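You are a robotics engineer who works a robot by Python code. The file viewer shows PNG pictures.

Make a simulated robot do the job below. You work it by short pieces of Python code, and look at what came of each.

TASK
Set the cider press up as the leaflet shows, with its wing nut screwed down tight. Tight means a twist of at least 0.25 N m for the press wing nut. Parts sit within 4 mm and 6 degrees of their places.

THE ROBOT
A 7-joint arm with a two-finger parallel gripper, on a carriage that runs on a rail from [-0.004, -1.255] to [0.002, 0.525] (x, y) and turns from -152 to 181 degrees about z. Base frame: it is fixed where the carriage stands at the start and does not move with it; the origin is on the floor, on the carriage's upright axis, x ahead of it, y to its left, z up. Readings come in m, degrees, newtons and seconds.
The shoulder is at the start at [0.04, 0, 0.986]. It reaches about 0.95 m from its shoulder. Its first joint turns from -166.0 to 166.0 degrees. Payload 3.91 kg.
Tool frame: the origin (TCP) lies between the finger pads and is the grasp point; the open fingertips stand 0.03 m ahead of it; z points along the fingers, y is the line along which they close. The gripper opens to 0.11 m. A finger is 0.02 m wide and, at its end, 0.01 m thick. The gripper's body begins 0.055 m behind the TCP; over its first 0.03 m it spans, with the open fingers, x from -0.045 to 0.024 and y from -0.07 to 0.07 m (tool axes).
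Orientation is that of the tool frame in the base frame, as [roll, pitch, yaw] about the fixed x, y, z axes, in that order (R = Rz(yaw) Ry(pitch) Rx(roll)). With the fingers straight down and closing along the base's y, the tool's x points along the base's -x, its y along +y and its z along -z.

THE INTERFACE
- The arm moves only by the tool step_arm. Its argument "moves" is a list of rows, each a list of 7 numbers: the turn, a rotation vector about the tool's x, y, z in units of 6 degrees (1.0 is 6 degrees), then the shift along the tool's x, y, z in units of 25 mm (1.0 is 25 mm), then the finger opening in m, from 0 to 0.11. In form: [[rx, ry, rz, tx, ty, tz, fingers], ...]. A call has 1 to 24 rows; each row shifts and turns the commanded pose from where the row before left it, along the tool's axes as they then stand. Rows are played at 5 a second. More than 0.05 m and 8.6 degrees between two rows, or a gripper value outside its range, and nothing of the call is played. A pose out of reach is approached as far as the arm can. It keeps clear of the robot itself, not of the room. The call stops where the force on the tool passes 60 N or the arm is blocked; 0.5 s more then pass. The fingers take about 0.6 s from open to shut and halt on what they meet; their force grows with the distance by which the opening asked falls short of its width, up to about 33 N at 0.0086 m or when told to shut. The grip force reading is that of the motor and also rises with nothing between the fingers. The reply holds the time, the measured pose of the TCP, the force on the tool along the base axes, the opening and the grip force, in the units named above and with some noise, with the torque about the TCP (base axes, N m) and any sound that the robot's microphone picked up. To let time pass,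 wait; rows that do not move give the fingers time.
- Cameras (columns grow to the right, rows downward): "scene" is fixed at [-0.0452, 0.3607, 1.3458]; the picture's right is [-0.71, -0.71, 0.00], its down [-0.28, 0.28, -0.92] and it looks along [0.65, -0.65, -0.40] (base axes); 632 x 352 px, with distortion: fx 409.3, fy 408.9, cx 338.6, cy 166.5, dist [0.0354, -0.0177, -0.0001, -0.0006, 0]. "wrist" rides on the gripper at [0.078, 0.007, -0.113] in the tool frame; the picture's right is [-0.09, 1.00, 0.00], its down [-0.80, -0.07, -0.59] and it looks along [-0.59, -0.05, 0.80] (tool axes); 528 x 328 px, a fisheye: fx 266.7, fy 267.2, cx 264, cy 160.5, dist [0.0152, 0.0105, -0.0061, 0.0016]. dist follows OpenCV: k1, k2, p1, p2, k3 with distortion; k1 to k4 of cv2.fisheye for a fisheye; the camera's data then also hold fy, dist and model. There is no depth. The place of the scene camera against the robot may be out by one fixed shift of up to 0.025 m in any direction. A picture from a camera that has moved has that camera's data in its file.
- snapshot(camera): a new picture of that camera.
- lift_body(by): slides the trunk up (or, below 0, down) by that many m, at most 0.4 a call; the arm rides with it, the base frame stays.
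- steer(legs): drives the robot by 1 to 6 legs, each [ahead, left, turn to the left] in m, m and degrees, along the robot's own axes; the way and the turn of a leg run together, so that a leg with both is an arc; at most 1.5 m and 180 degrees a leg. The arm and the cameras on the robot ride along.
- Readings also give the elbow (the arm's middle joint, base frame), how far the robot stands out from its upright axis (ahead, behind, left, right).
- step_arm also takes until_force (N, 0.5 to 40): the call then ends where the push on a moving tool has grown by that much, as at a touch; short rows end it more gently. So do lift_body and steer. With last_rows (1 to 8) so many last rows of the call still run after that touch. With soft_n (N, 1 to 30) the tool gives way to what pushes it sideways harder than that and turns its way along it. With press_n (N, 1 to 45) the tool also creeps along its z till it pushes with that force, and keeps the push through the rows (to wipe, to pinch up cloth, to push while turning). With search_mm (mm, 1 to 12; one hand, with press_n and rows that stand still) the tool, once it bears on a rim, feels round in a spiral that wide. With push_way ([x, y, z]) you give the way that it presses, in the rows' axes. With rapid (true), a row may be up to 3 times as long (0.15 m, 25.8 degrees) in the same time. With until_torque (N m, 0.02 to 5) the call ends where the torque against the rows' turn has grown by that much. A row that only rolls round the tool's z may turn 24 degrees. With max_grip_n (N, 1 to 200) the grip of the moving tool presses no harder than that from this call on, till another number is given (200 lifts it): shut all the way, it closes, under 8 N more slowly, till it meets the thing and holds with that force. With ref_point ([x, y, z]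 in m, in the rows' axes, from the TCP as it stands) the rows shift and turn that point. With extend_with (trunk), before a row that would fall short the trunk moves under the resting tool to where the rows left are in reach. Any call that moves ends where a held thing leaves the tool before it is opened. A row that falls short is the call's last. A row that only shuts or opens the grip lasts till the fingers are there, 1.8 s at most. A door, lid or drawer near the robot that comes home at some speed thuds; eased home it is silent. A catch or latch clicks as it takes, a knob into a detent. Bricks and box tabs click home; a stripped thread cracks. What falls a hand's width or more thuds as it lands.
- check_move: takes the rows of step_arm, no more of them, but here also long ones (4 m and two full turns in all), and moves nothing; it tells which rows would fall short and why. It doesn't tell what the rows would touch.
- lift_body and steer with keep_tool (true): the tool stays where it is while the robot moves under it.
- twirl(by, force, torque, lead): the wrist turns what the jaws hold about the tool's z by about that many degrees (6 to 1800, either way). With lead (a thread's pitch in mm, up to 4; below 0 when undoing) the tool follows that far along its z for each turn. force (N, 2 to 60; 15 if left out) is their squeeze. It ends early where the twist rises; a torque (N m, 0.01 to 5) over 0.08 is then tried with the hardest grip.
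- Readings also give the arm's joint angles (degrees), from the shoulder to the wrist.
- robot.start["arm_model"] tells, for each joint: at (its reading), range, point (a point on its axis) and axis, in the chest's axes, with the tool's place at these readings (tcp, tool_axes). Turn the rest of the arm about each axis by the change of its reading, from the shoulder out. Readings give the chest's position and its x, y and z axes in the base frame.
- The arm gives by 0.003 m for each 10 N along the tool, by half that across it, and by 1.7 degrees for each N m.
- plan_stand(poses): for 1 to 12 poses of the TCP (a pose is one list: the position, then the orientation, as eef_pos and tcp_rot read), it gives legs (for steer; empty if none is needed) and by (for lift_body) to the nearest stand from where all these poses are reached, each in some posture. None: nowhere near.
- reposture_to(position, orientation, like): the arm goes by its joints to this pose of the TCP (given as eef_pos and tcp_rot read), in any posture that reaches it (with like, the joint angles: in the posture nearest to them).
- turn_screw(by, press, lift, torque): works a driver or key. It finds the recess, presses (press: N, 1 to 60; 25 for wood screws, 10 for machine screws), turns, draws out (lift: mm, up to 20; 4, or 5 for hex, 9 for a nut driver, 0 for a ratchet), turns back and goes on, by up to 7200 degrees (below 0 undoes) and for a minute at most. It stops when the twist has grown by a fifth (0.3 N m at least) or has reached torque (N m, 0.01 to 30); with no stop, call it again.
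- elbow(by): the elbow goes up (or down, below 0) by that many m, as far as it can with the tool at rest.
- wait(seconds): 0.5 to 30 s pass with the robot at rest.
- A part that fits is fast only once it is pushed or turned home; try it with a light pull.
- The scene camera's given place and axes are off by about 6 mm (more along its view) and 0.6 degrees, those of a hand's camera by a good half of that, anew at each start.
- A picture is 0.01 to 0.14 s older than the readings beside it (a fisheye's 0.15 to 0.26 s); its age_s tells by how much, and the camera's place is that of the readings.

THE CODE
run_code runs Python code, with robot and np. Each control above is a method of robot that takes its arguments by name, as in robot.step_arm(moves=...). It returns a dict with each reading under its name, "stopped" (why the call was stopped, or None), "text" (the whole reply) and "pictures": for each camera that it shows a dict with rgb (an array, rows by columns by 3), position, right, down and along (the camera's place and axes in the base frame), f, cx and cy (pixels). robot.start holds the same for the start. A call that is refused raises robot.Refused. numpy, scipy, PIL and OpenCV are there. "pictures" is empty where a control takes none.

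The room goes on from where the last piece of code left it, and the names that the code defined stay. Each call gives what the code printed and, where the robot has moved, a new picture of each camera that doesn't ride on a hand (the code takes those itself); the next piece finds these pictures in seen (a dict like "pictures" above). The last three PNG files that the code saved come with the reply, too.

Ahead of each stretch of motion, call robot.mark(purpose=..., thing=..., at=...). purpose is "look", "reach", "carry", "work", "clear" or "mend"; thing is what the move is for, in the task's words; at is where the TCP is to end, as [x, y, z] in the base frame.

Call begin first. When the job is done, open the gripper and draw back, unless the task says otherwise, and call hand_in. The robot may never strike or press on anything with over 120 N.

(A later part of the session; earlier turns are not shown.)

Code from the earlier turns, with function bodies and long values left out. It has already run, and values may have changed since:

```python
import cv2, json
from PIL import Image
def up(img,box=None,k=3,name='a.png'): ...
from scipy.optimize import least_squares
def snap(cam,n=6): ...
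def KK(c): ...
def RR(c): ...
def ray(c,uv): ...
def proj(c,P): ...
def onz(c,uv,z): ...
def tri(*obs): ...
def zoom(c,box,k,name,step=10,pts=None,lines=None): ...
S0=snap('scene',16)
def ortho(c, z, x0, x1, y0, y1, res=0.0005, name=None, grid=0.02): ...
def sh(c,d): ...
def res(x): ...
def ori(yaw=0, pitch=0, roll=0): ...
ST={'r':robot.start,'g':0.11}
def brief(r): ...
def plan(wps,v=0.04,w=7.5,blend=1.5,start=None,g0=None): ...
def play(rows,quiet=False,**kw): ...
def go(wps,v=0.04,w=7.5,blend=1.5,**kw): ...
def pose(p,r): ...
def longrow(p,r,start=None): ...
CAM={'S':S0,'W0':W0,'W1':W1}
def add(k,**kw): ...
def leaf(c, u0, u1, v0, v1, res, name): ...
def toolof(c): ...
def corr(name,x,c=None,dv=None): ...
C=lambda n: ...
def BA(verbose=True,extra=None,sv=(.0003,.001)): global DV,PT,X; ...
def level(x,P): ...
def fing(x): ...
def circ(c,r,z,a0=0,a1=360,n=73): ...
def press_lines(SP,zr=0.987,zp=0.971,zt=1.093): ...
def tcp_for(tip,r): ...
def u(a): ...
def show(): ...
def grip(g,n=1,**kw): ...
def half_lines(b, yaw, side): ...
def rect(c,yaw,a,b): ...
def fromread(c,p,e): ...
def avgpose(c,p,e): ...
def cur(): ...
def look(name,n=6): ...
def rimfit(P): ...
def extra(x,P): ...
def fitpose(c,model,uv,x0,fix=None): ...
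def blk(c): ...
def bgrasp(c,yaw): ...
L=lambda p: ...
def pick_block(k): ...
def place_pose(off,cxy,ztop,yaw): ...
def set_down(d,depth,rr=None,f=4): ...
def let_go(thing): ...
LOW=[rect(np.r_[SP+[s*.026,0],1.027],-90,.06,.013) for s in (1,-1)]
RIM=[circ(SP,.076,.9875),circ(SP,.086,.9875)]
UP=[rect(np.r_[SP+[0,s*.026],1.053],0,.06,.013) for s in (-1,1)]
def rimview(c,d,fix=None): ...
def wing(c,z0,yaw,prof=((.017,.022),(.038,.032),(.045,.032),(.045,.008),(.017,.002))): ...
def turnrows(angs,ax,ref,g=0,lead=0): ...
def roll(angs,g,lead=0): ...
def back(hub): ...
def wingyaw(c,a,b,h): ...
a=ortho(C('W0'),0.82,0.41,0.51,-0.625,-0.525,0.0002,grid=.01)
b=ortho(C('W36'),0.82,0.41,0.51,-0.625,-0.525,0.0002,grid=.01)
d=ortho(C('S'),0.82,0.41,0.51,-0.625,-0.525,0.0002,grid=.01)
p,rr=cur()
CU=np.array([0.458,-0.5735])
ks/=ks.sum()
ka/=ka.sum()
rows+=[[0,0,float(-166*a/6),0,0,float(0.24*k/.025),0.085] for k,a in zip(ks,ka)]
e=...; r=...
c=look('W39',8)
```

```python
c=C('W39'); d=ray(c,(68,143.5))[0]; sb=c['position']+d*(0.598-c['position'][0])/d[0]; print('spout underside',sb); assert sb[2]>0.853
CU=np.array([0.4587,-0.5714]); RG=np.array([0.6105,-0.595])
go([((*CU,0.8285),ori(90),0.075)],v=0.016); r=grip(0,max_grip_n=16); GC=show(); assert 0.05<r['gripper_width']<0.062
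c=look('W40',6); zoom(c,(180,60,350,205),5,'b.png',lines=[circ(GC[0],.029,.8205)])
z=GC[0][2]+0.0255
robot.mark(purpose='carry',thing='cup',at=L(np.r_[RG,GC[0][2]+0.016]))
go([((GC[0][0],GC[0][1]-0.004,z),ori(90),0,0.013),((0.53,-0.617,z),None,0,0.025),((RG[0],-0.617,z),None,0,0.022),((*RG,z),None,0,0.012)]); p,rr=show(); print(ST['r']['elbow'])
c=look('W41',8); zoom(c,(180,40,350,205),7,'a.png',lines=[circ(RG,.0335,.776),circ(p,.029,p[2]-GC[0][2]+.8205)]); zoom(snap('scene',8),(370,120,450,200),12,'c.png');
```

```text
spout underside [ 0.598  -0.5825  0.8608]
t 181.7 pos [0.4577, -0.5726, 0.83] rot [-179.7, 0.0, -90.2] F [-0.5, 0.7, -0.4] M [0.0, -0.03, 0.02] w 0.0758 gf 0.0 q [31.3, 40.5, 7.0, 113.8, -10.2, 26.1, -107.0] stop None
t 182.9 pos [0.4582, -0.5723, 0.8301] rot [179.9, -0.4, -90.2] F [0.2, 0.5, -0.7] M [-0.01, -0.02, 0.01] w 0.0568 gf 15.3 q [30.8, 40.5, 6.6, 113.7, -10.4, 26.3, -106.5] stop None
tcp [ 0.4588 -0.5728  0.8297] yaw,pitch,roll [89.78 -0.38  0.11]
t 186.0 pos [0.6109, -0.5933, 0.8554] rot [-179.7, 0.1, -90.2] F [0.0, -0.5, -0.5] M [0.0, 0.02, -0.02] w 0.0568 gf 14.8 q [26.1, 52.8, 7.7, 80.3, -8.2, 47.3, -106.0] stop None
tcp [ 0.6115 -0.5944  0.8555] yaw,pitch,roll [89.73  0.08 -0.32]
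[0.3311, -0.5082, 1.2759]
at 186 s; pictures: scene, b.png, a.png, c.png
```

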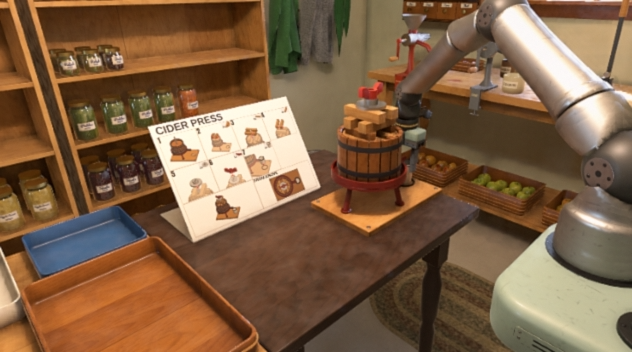

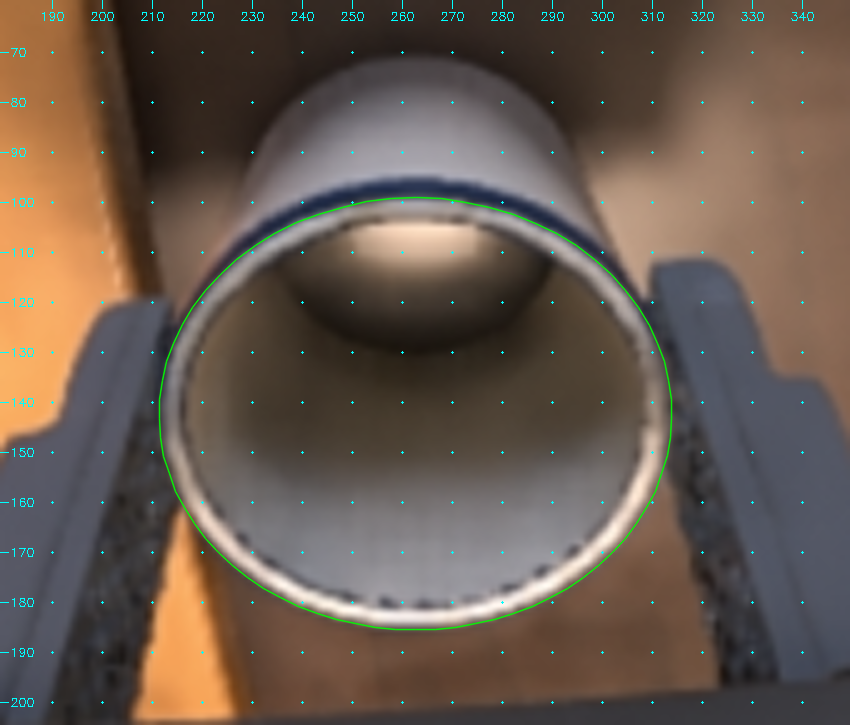

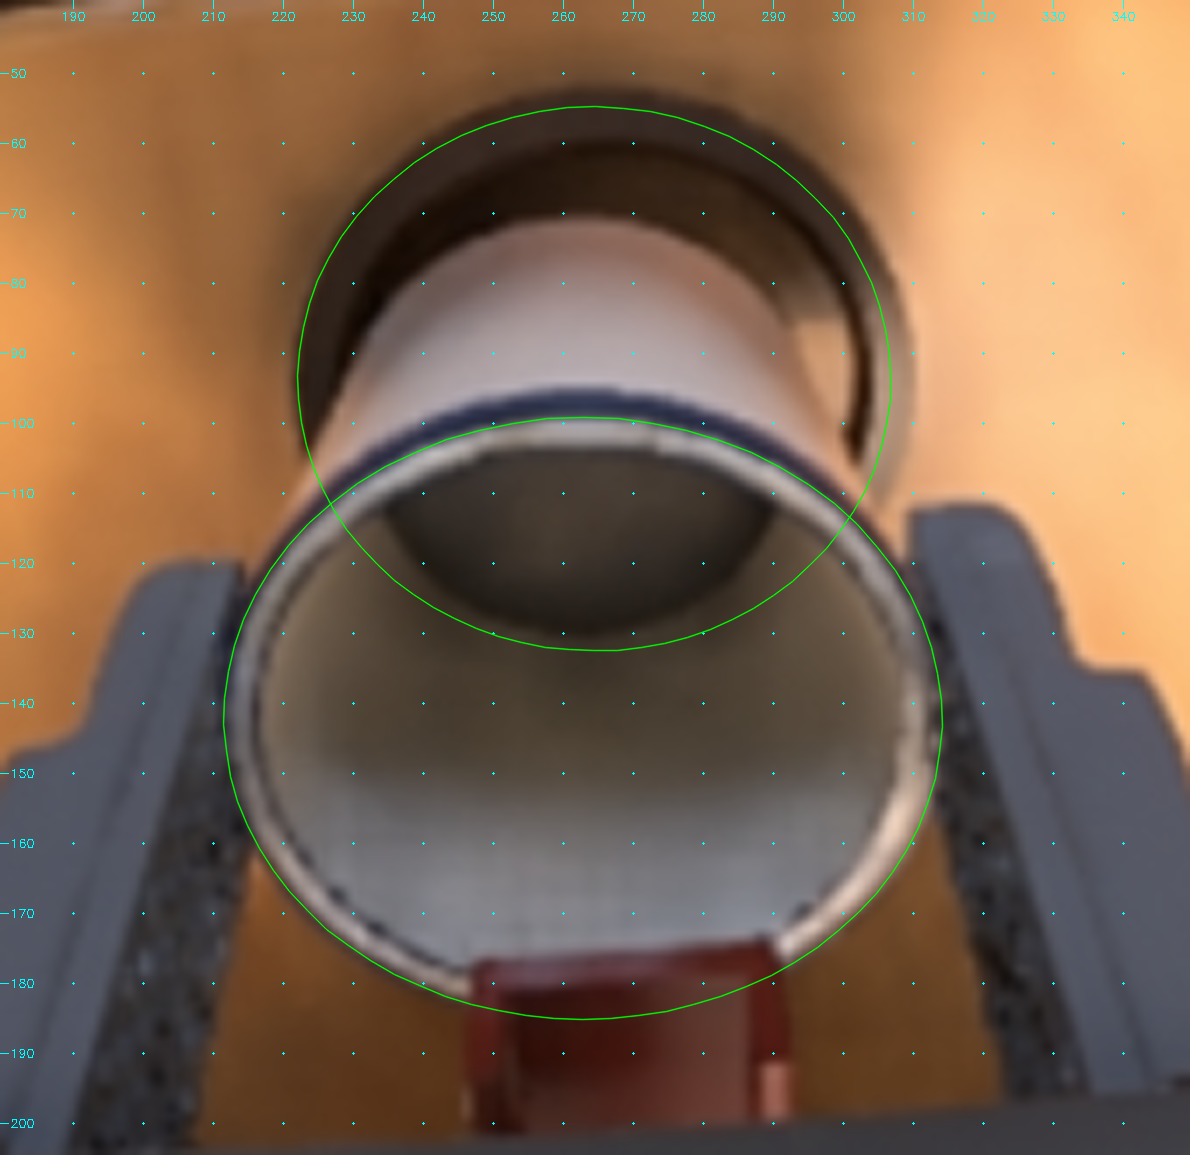

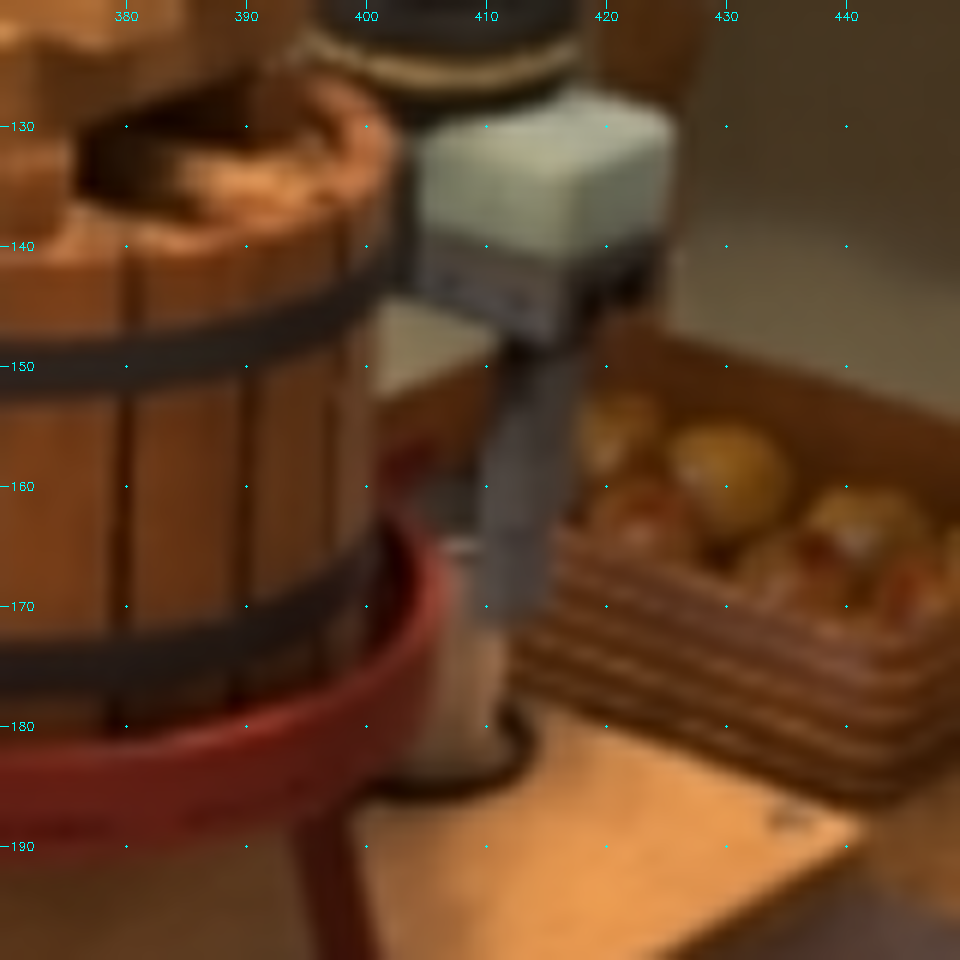

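```python
c=C('W41'); zb_=0.76+p[2]-GC[0][2]
def cfit(P,r=None):
    s=least_squares(lambda x:np.linalg.norm(P[:,:2]-x[:2],axis=1)-(r or x[2]),np.r_[P[:,:2].mean(0)+[0,.01],.03]); return s.x
ro=[(310,93),(306.5,76),(296,62),(280,54),(265,52),(250,55),(236,63),(226,75),(221.3,92),(307,108)]
ri=[(304.3,93),(300,77),(290,66),(278,61),(265,59.7),(252,62),(240,69)]
for z in (.776,.780): print(z,cfit(onz(c,ro,z)),cfit(onz(c,ri,z)))
cb=[(262,70.3),(250,72.3),(240,78),(233,86),(274,71.7),(284,77),(291,85)]
print(zb_,cfit(onz(c,cb,zb_)),p)
cr=[(262,99),(213,142),(312.7,140),(296,172),(228,171),(228,111.5),(297,109)]; print(cfit(onz(c,cr,zb_+.0605)))
print('spout',onz(c,[(246.8,176.5),(290,173)],.861))
a=ortho(c,0.779,0.56,0.66,-0.65,-0.55,0.00015,grid=.01); b=ortho(c,zb_,0.56,0.66,-0.65,-0.55,0.00015,grid=.01); Image.fromarray(np.hstack([a,b])).save('a.png')
```

```text
0.776 [ 0.6092 -0.5955  0.035 ] [ 0.6087 -0.595   0.0299]
0.78 [ 0.6091 -0.5972  0.0343] [ 0.6086 -0.5967  0.0293]
0.7857688805803325 [ 0.612  -0.5944  0.0253] [ 0.6115 -0.5944  0.8555]
[ 0.6113 -0.5955  0.0281]
spout [[ 0.6209 -0.5857  0.861 ]
 [ 0.5975 -0.5862  0.861 ]]
at 186 s; pictures: a.png
```

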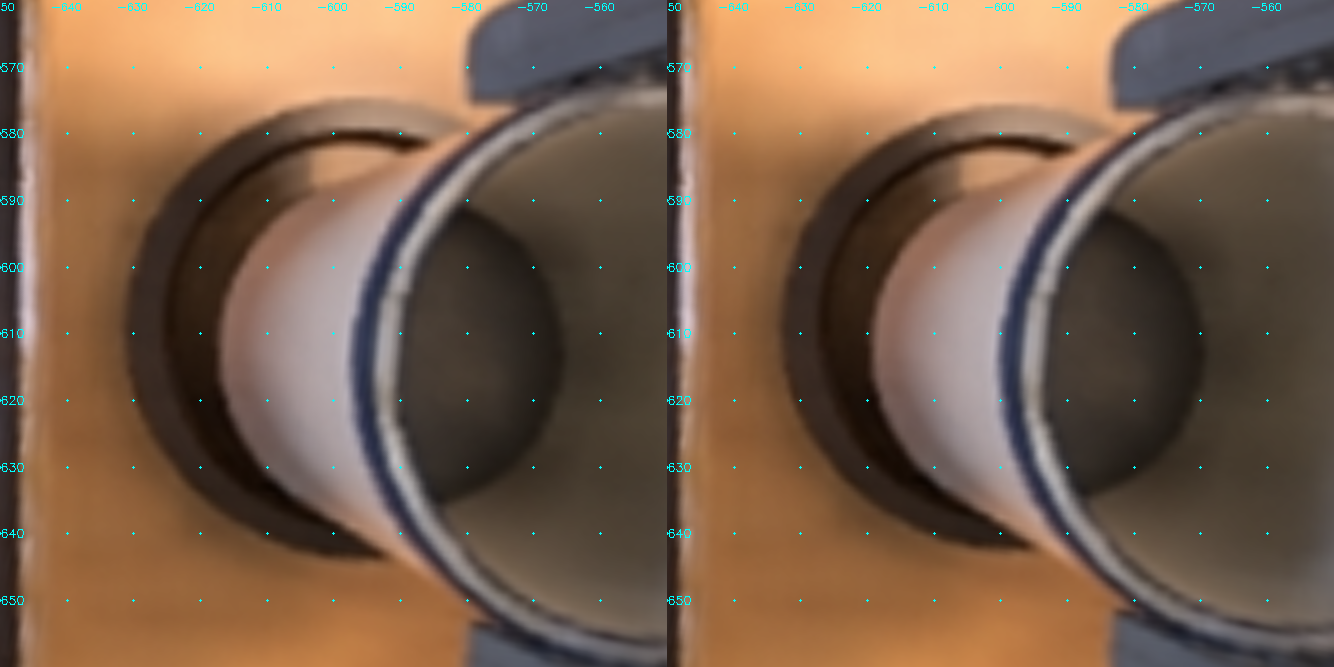

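```python
r=set_down([-0.0027,-0.002],0.013,f=3)
c=look('W42',8); p,rr=cur(); print('cup bottom',0.76+p[2]-GC[0][2]); zoom(c,(180,40,350,205),7,'a.png');
```

```text
t 187.6 pos [0.6081, -0.5958, 0.8485] rot [-179.7, 0.0, -90.2] F [-0.5, 0.1, -0.1] M [0.0, 0.0, 0.0] w 0.0567 gf 14.9 q [26.3, 53.2, 7.7, 80.8, -8.3, 46.2, -106.1] stop stopped in row 6: the force on the tool changed by as much as was asked; the commanded pose now lies on the row's line, as far along as the tool got
tcp [ 0.6088 -0.5961  0.8477] yaw,pitch,roll [89.79 -0.   -0.28]
cup bottom 0.777961315435616
at 188 s; pictures: scene, a.png
```

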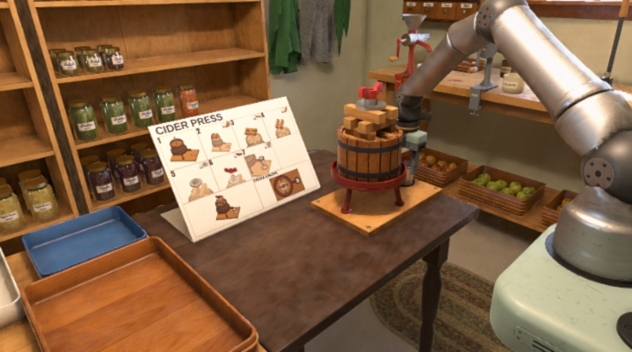

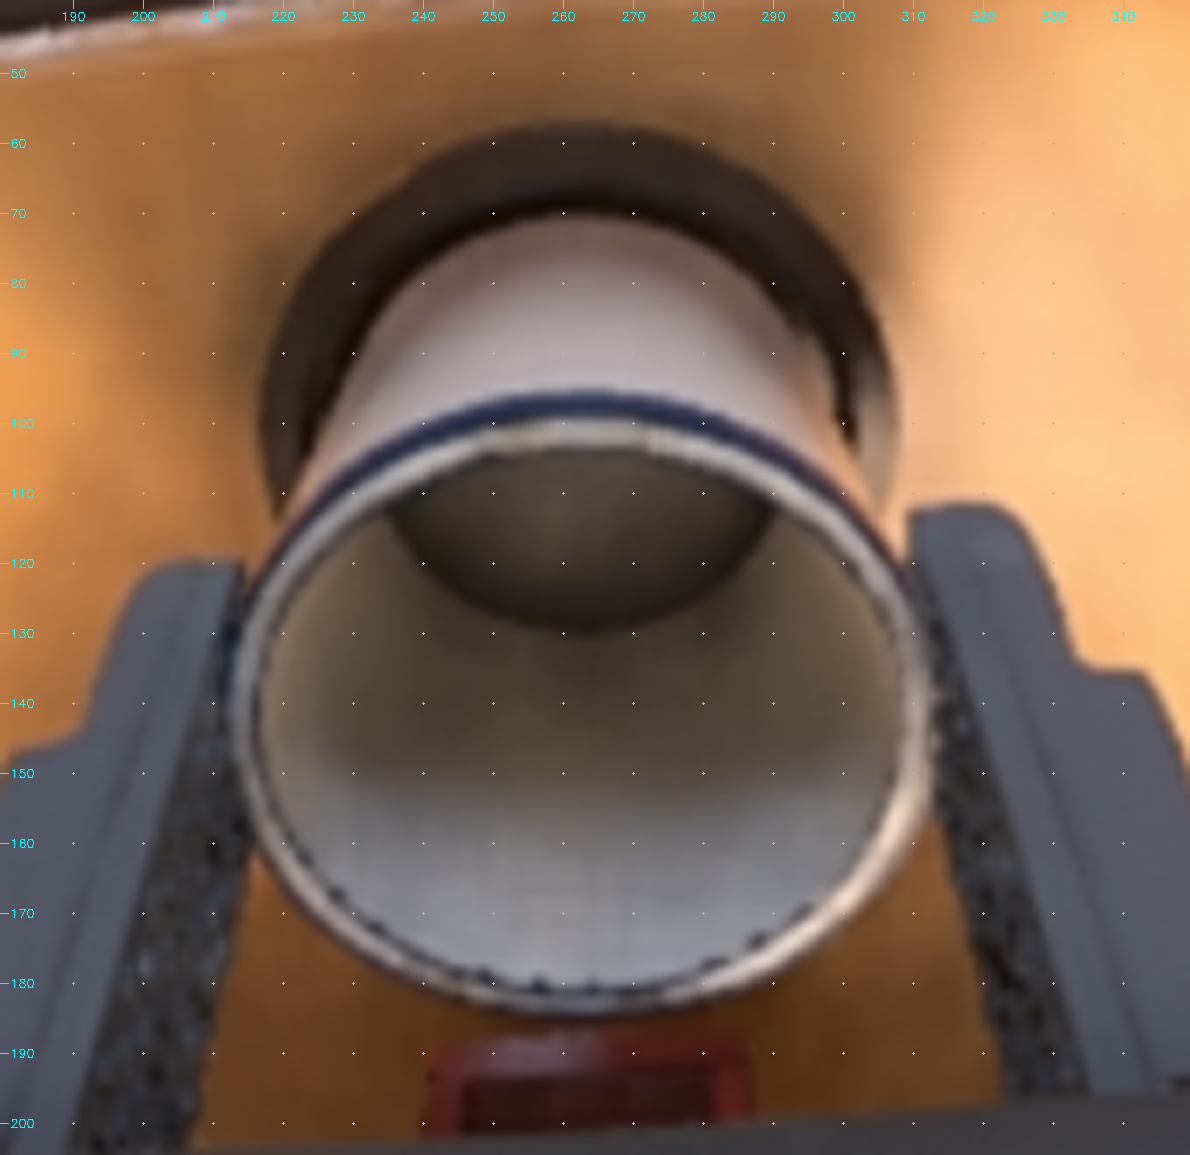

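```python
p,rr=cur(); robot.mark(purpose='clear',thing='cup',at=[0.55,-0.67,1.02])
grip(0.08); go([(p+[0,-0.03,0.04],rr,0.085,0.02),((0.55,-0.67,1.02),rr,0.11)],v=0.03); show()
c=look('W43',10); CAM['S43']=snap('scene',12)
zoom(c,(120,20,380,205),5,'a.png',lines=[circ((.609,-.5965),.0345,.777),circ((.609,-.5965),.0285,.837)])
zoom(C('S43'),(310,70,460,245),7,'b.png',step=0,lines=UP+LOW)
Image.fromarray(cv2.resize(np.vstack([S0['rgb'],CAM['S43']['rgb']]),None,fx=1.7,fy=1.7,interpolation=cv2.INTER_CUBIC)).save('c.png')
```

```text
t 188.1 pos [0.6081, -0.5958, 0.8484] rot [-179.7, 0.0, -90.2] F [-0.7, 0.3, -0.3] M [0.01, 0.02, -0.01] w 0.0798 gf 0.0 q [26.3, 53.2, 7.7, 80.8, -8.3, 46.2, -106.1] stop None
t 190.6 pos [0.5493, -0.6687, 1.0193] rot [-179.7, 0.2, -90.2] F [0.6, 0.6, 0.5] M [0.0, -0.02, -0.05] w 0.109 gf 0.0 q [36.9, 36.7, 10.1, 81.6, -6.4, 62.0, -116.0] stop None
tcp [ 0.5494 -0.6693  1.0195] yaw,pitch,roll [89.8   0.17 -0.31]
at 191 s; pictures: scene, a.png, b.png, c.png
```

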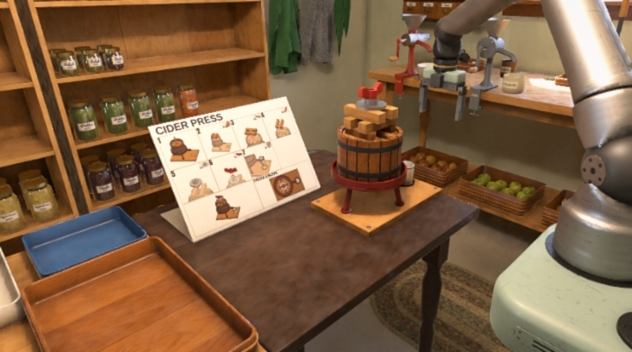

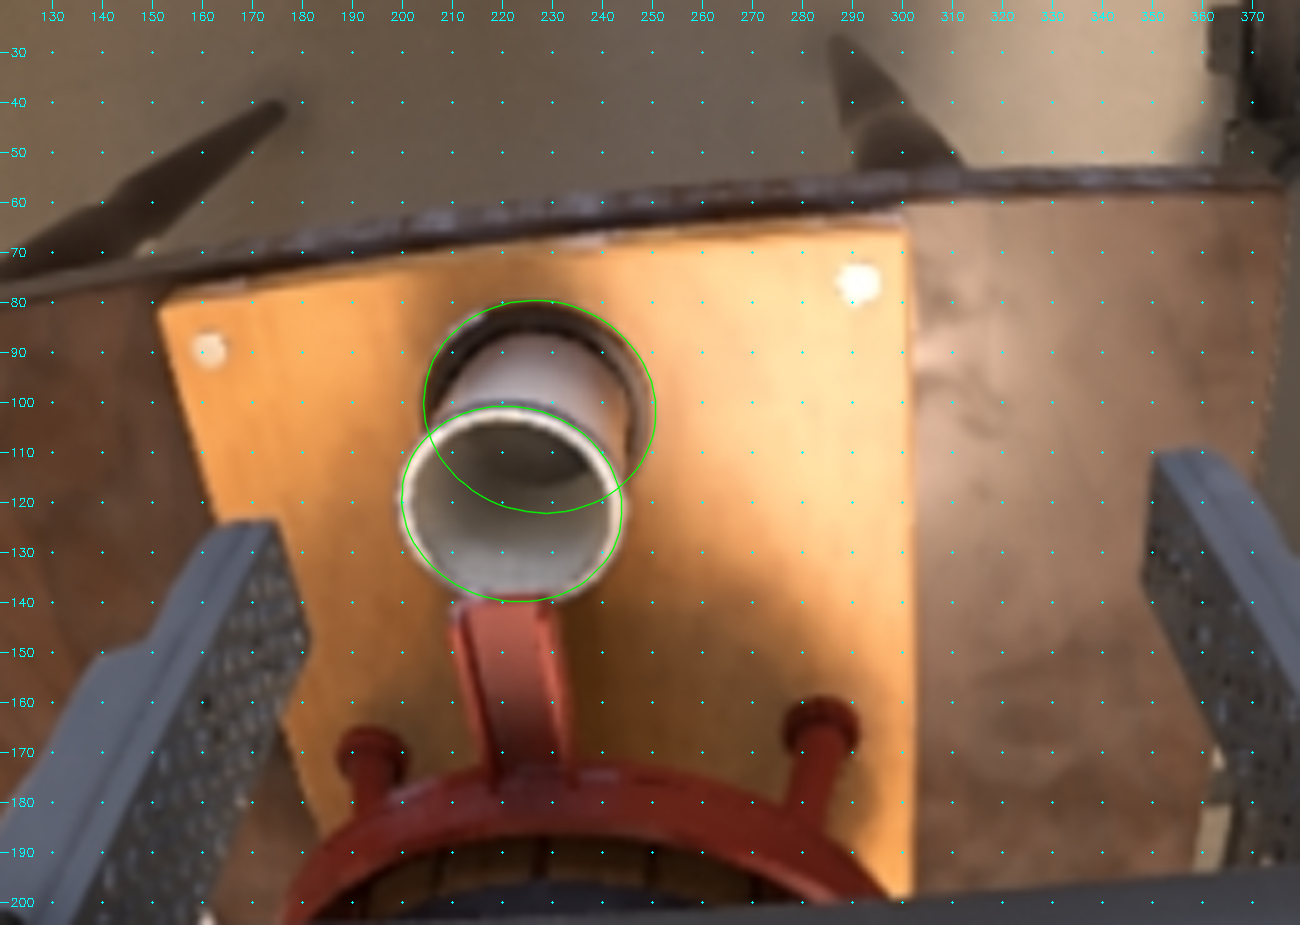

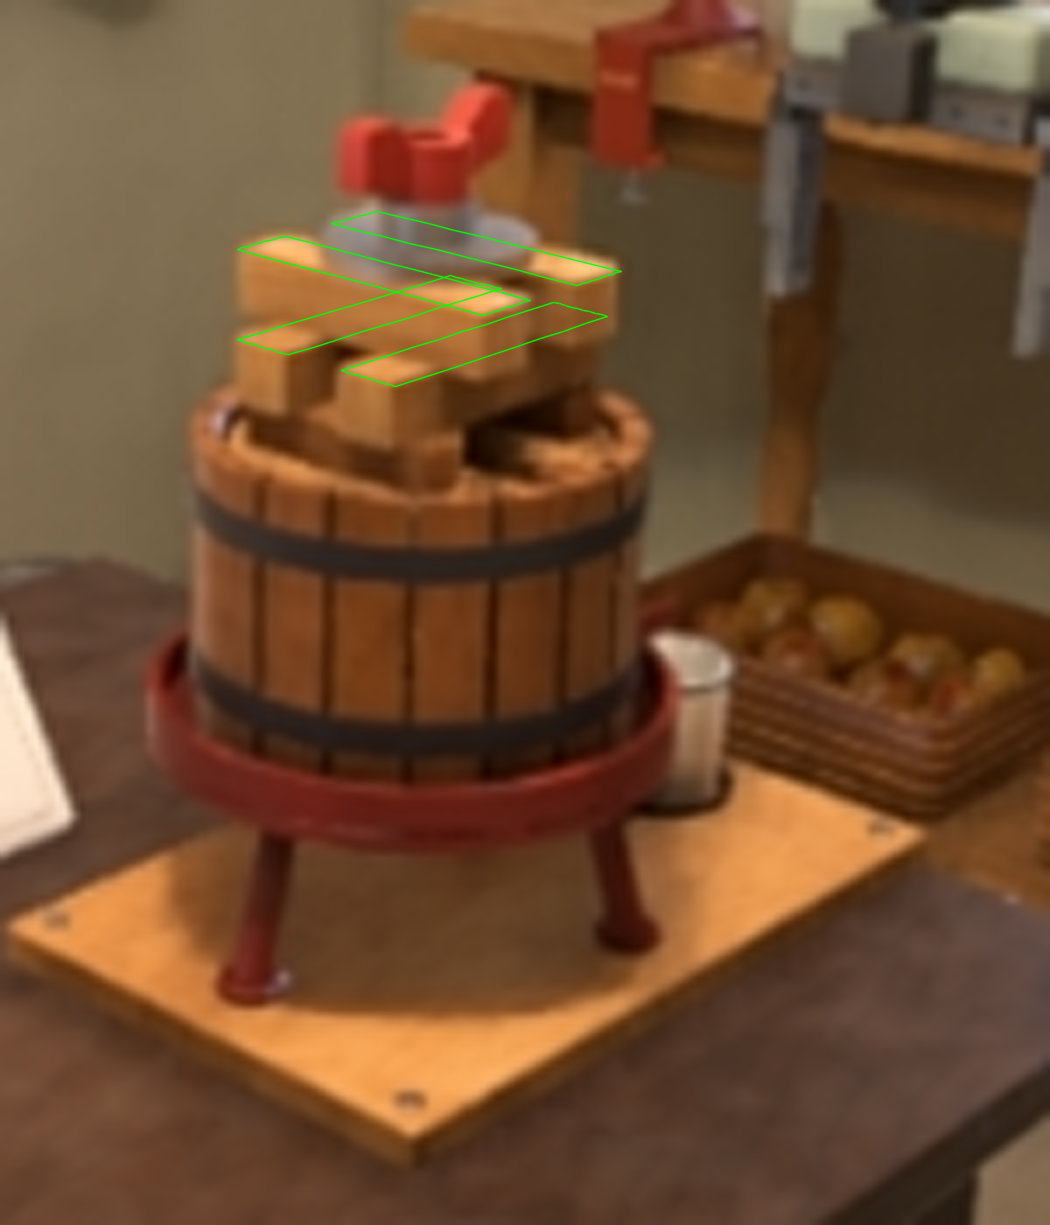

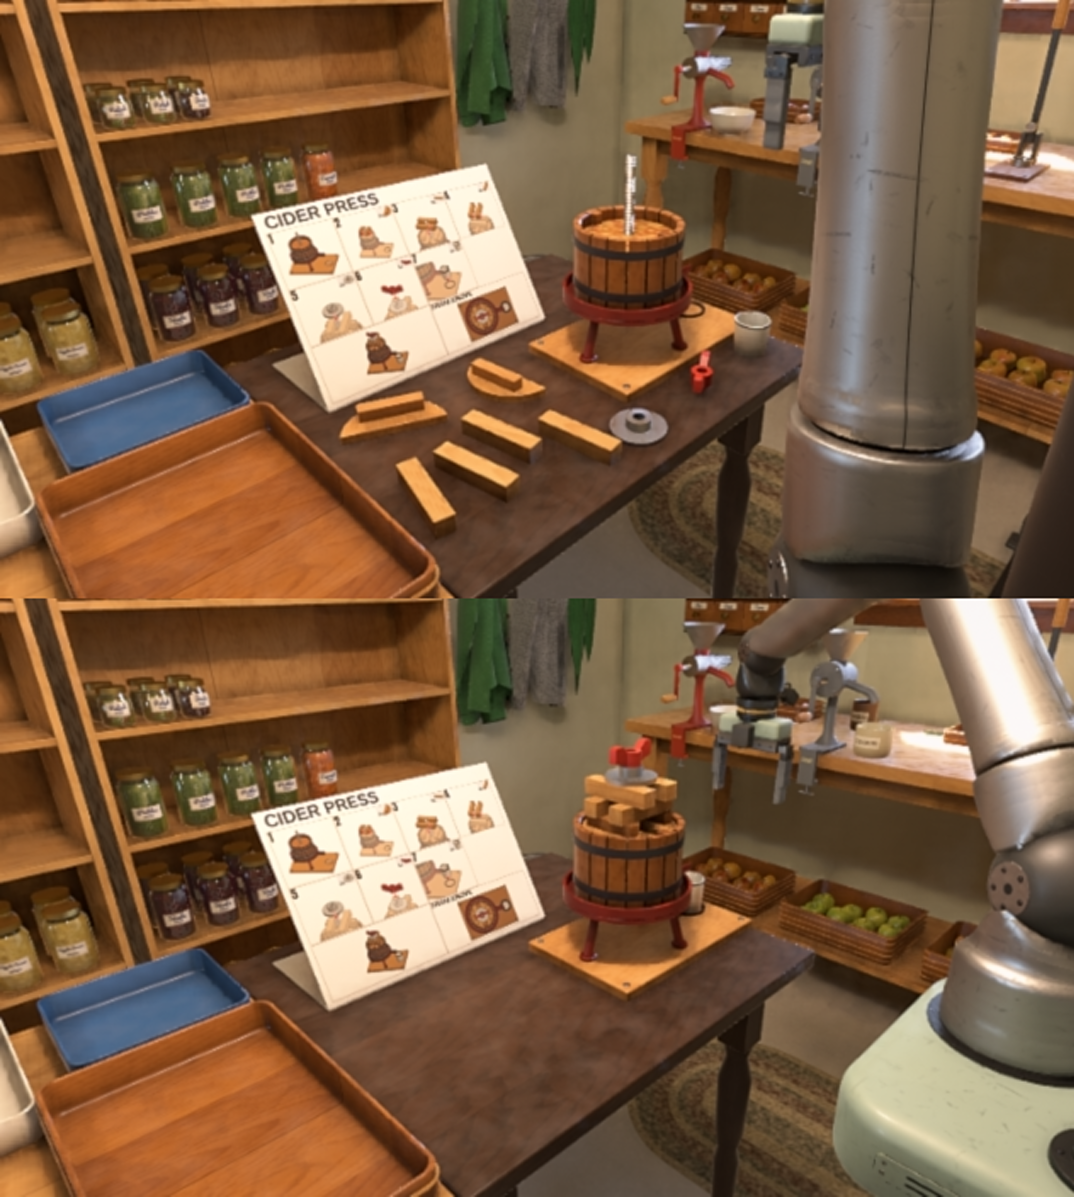

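Request:
hand_in()

```text
Handed in.
```

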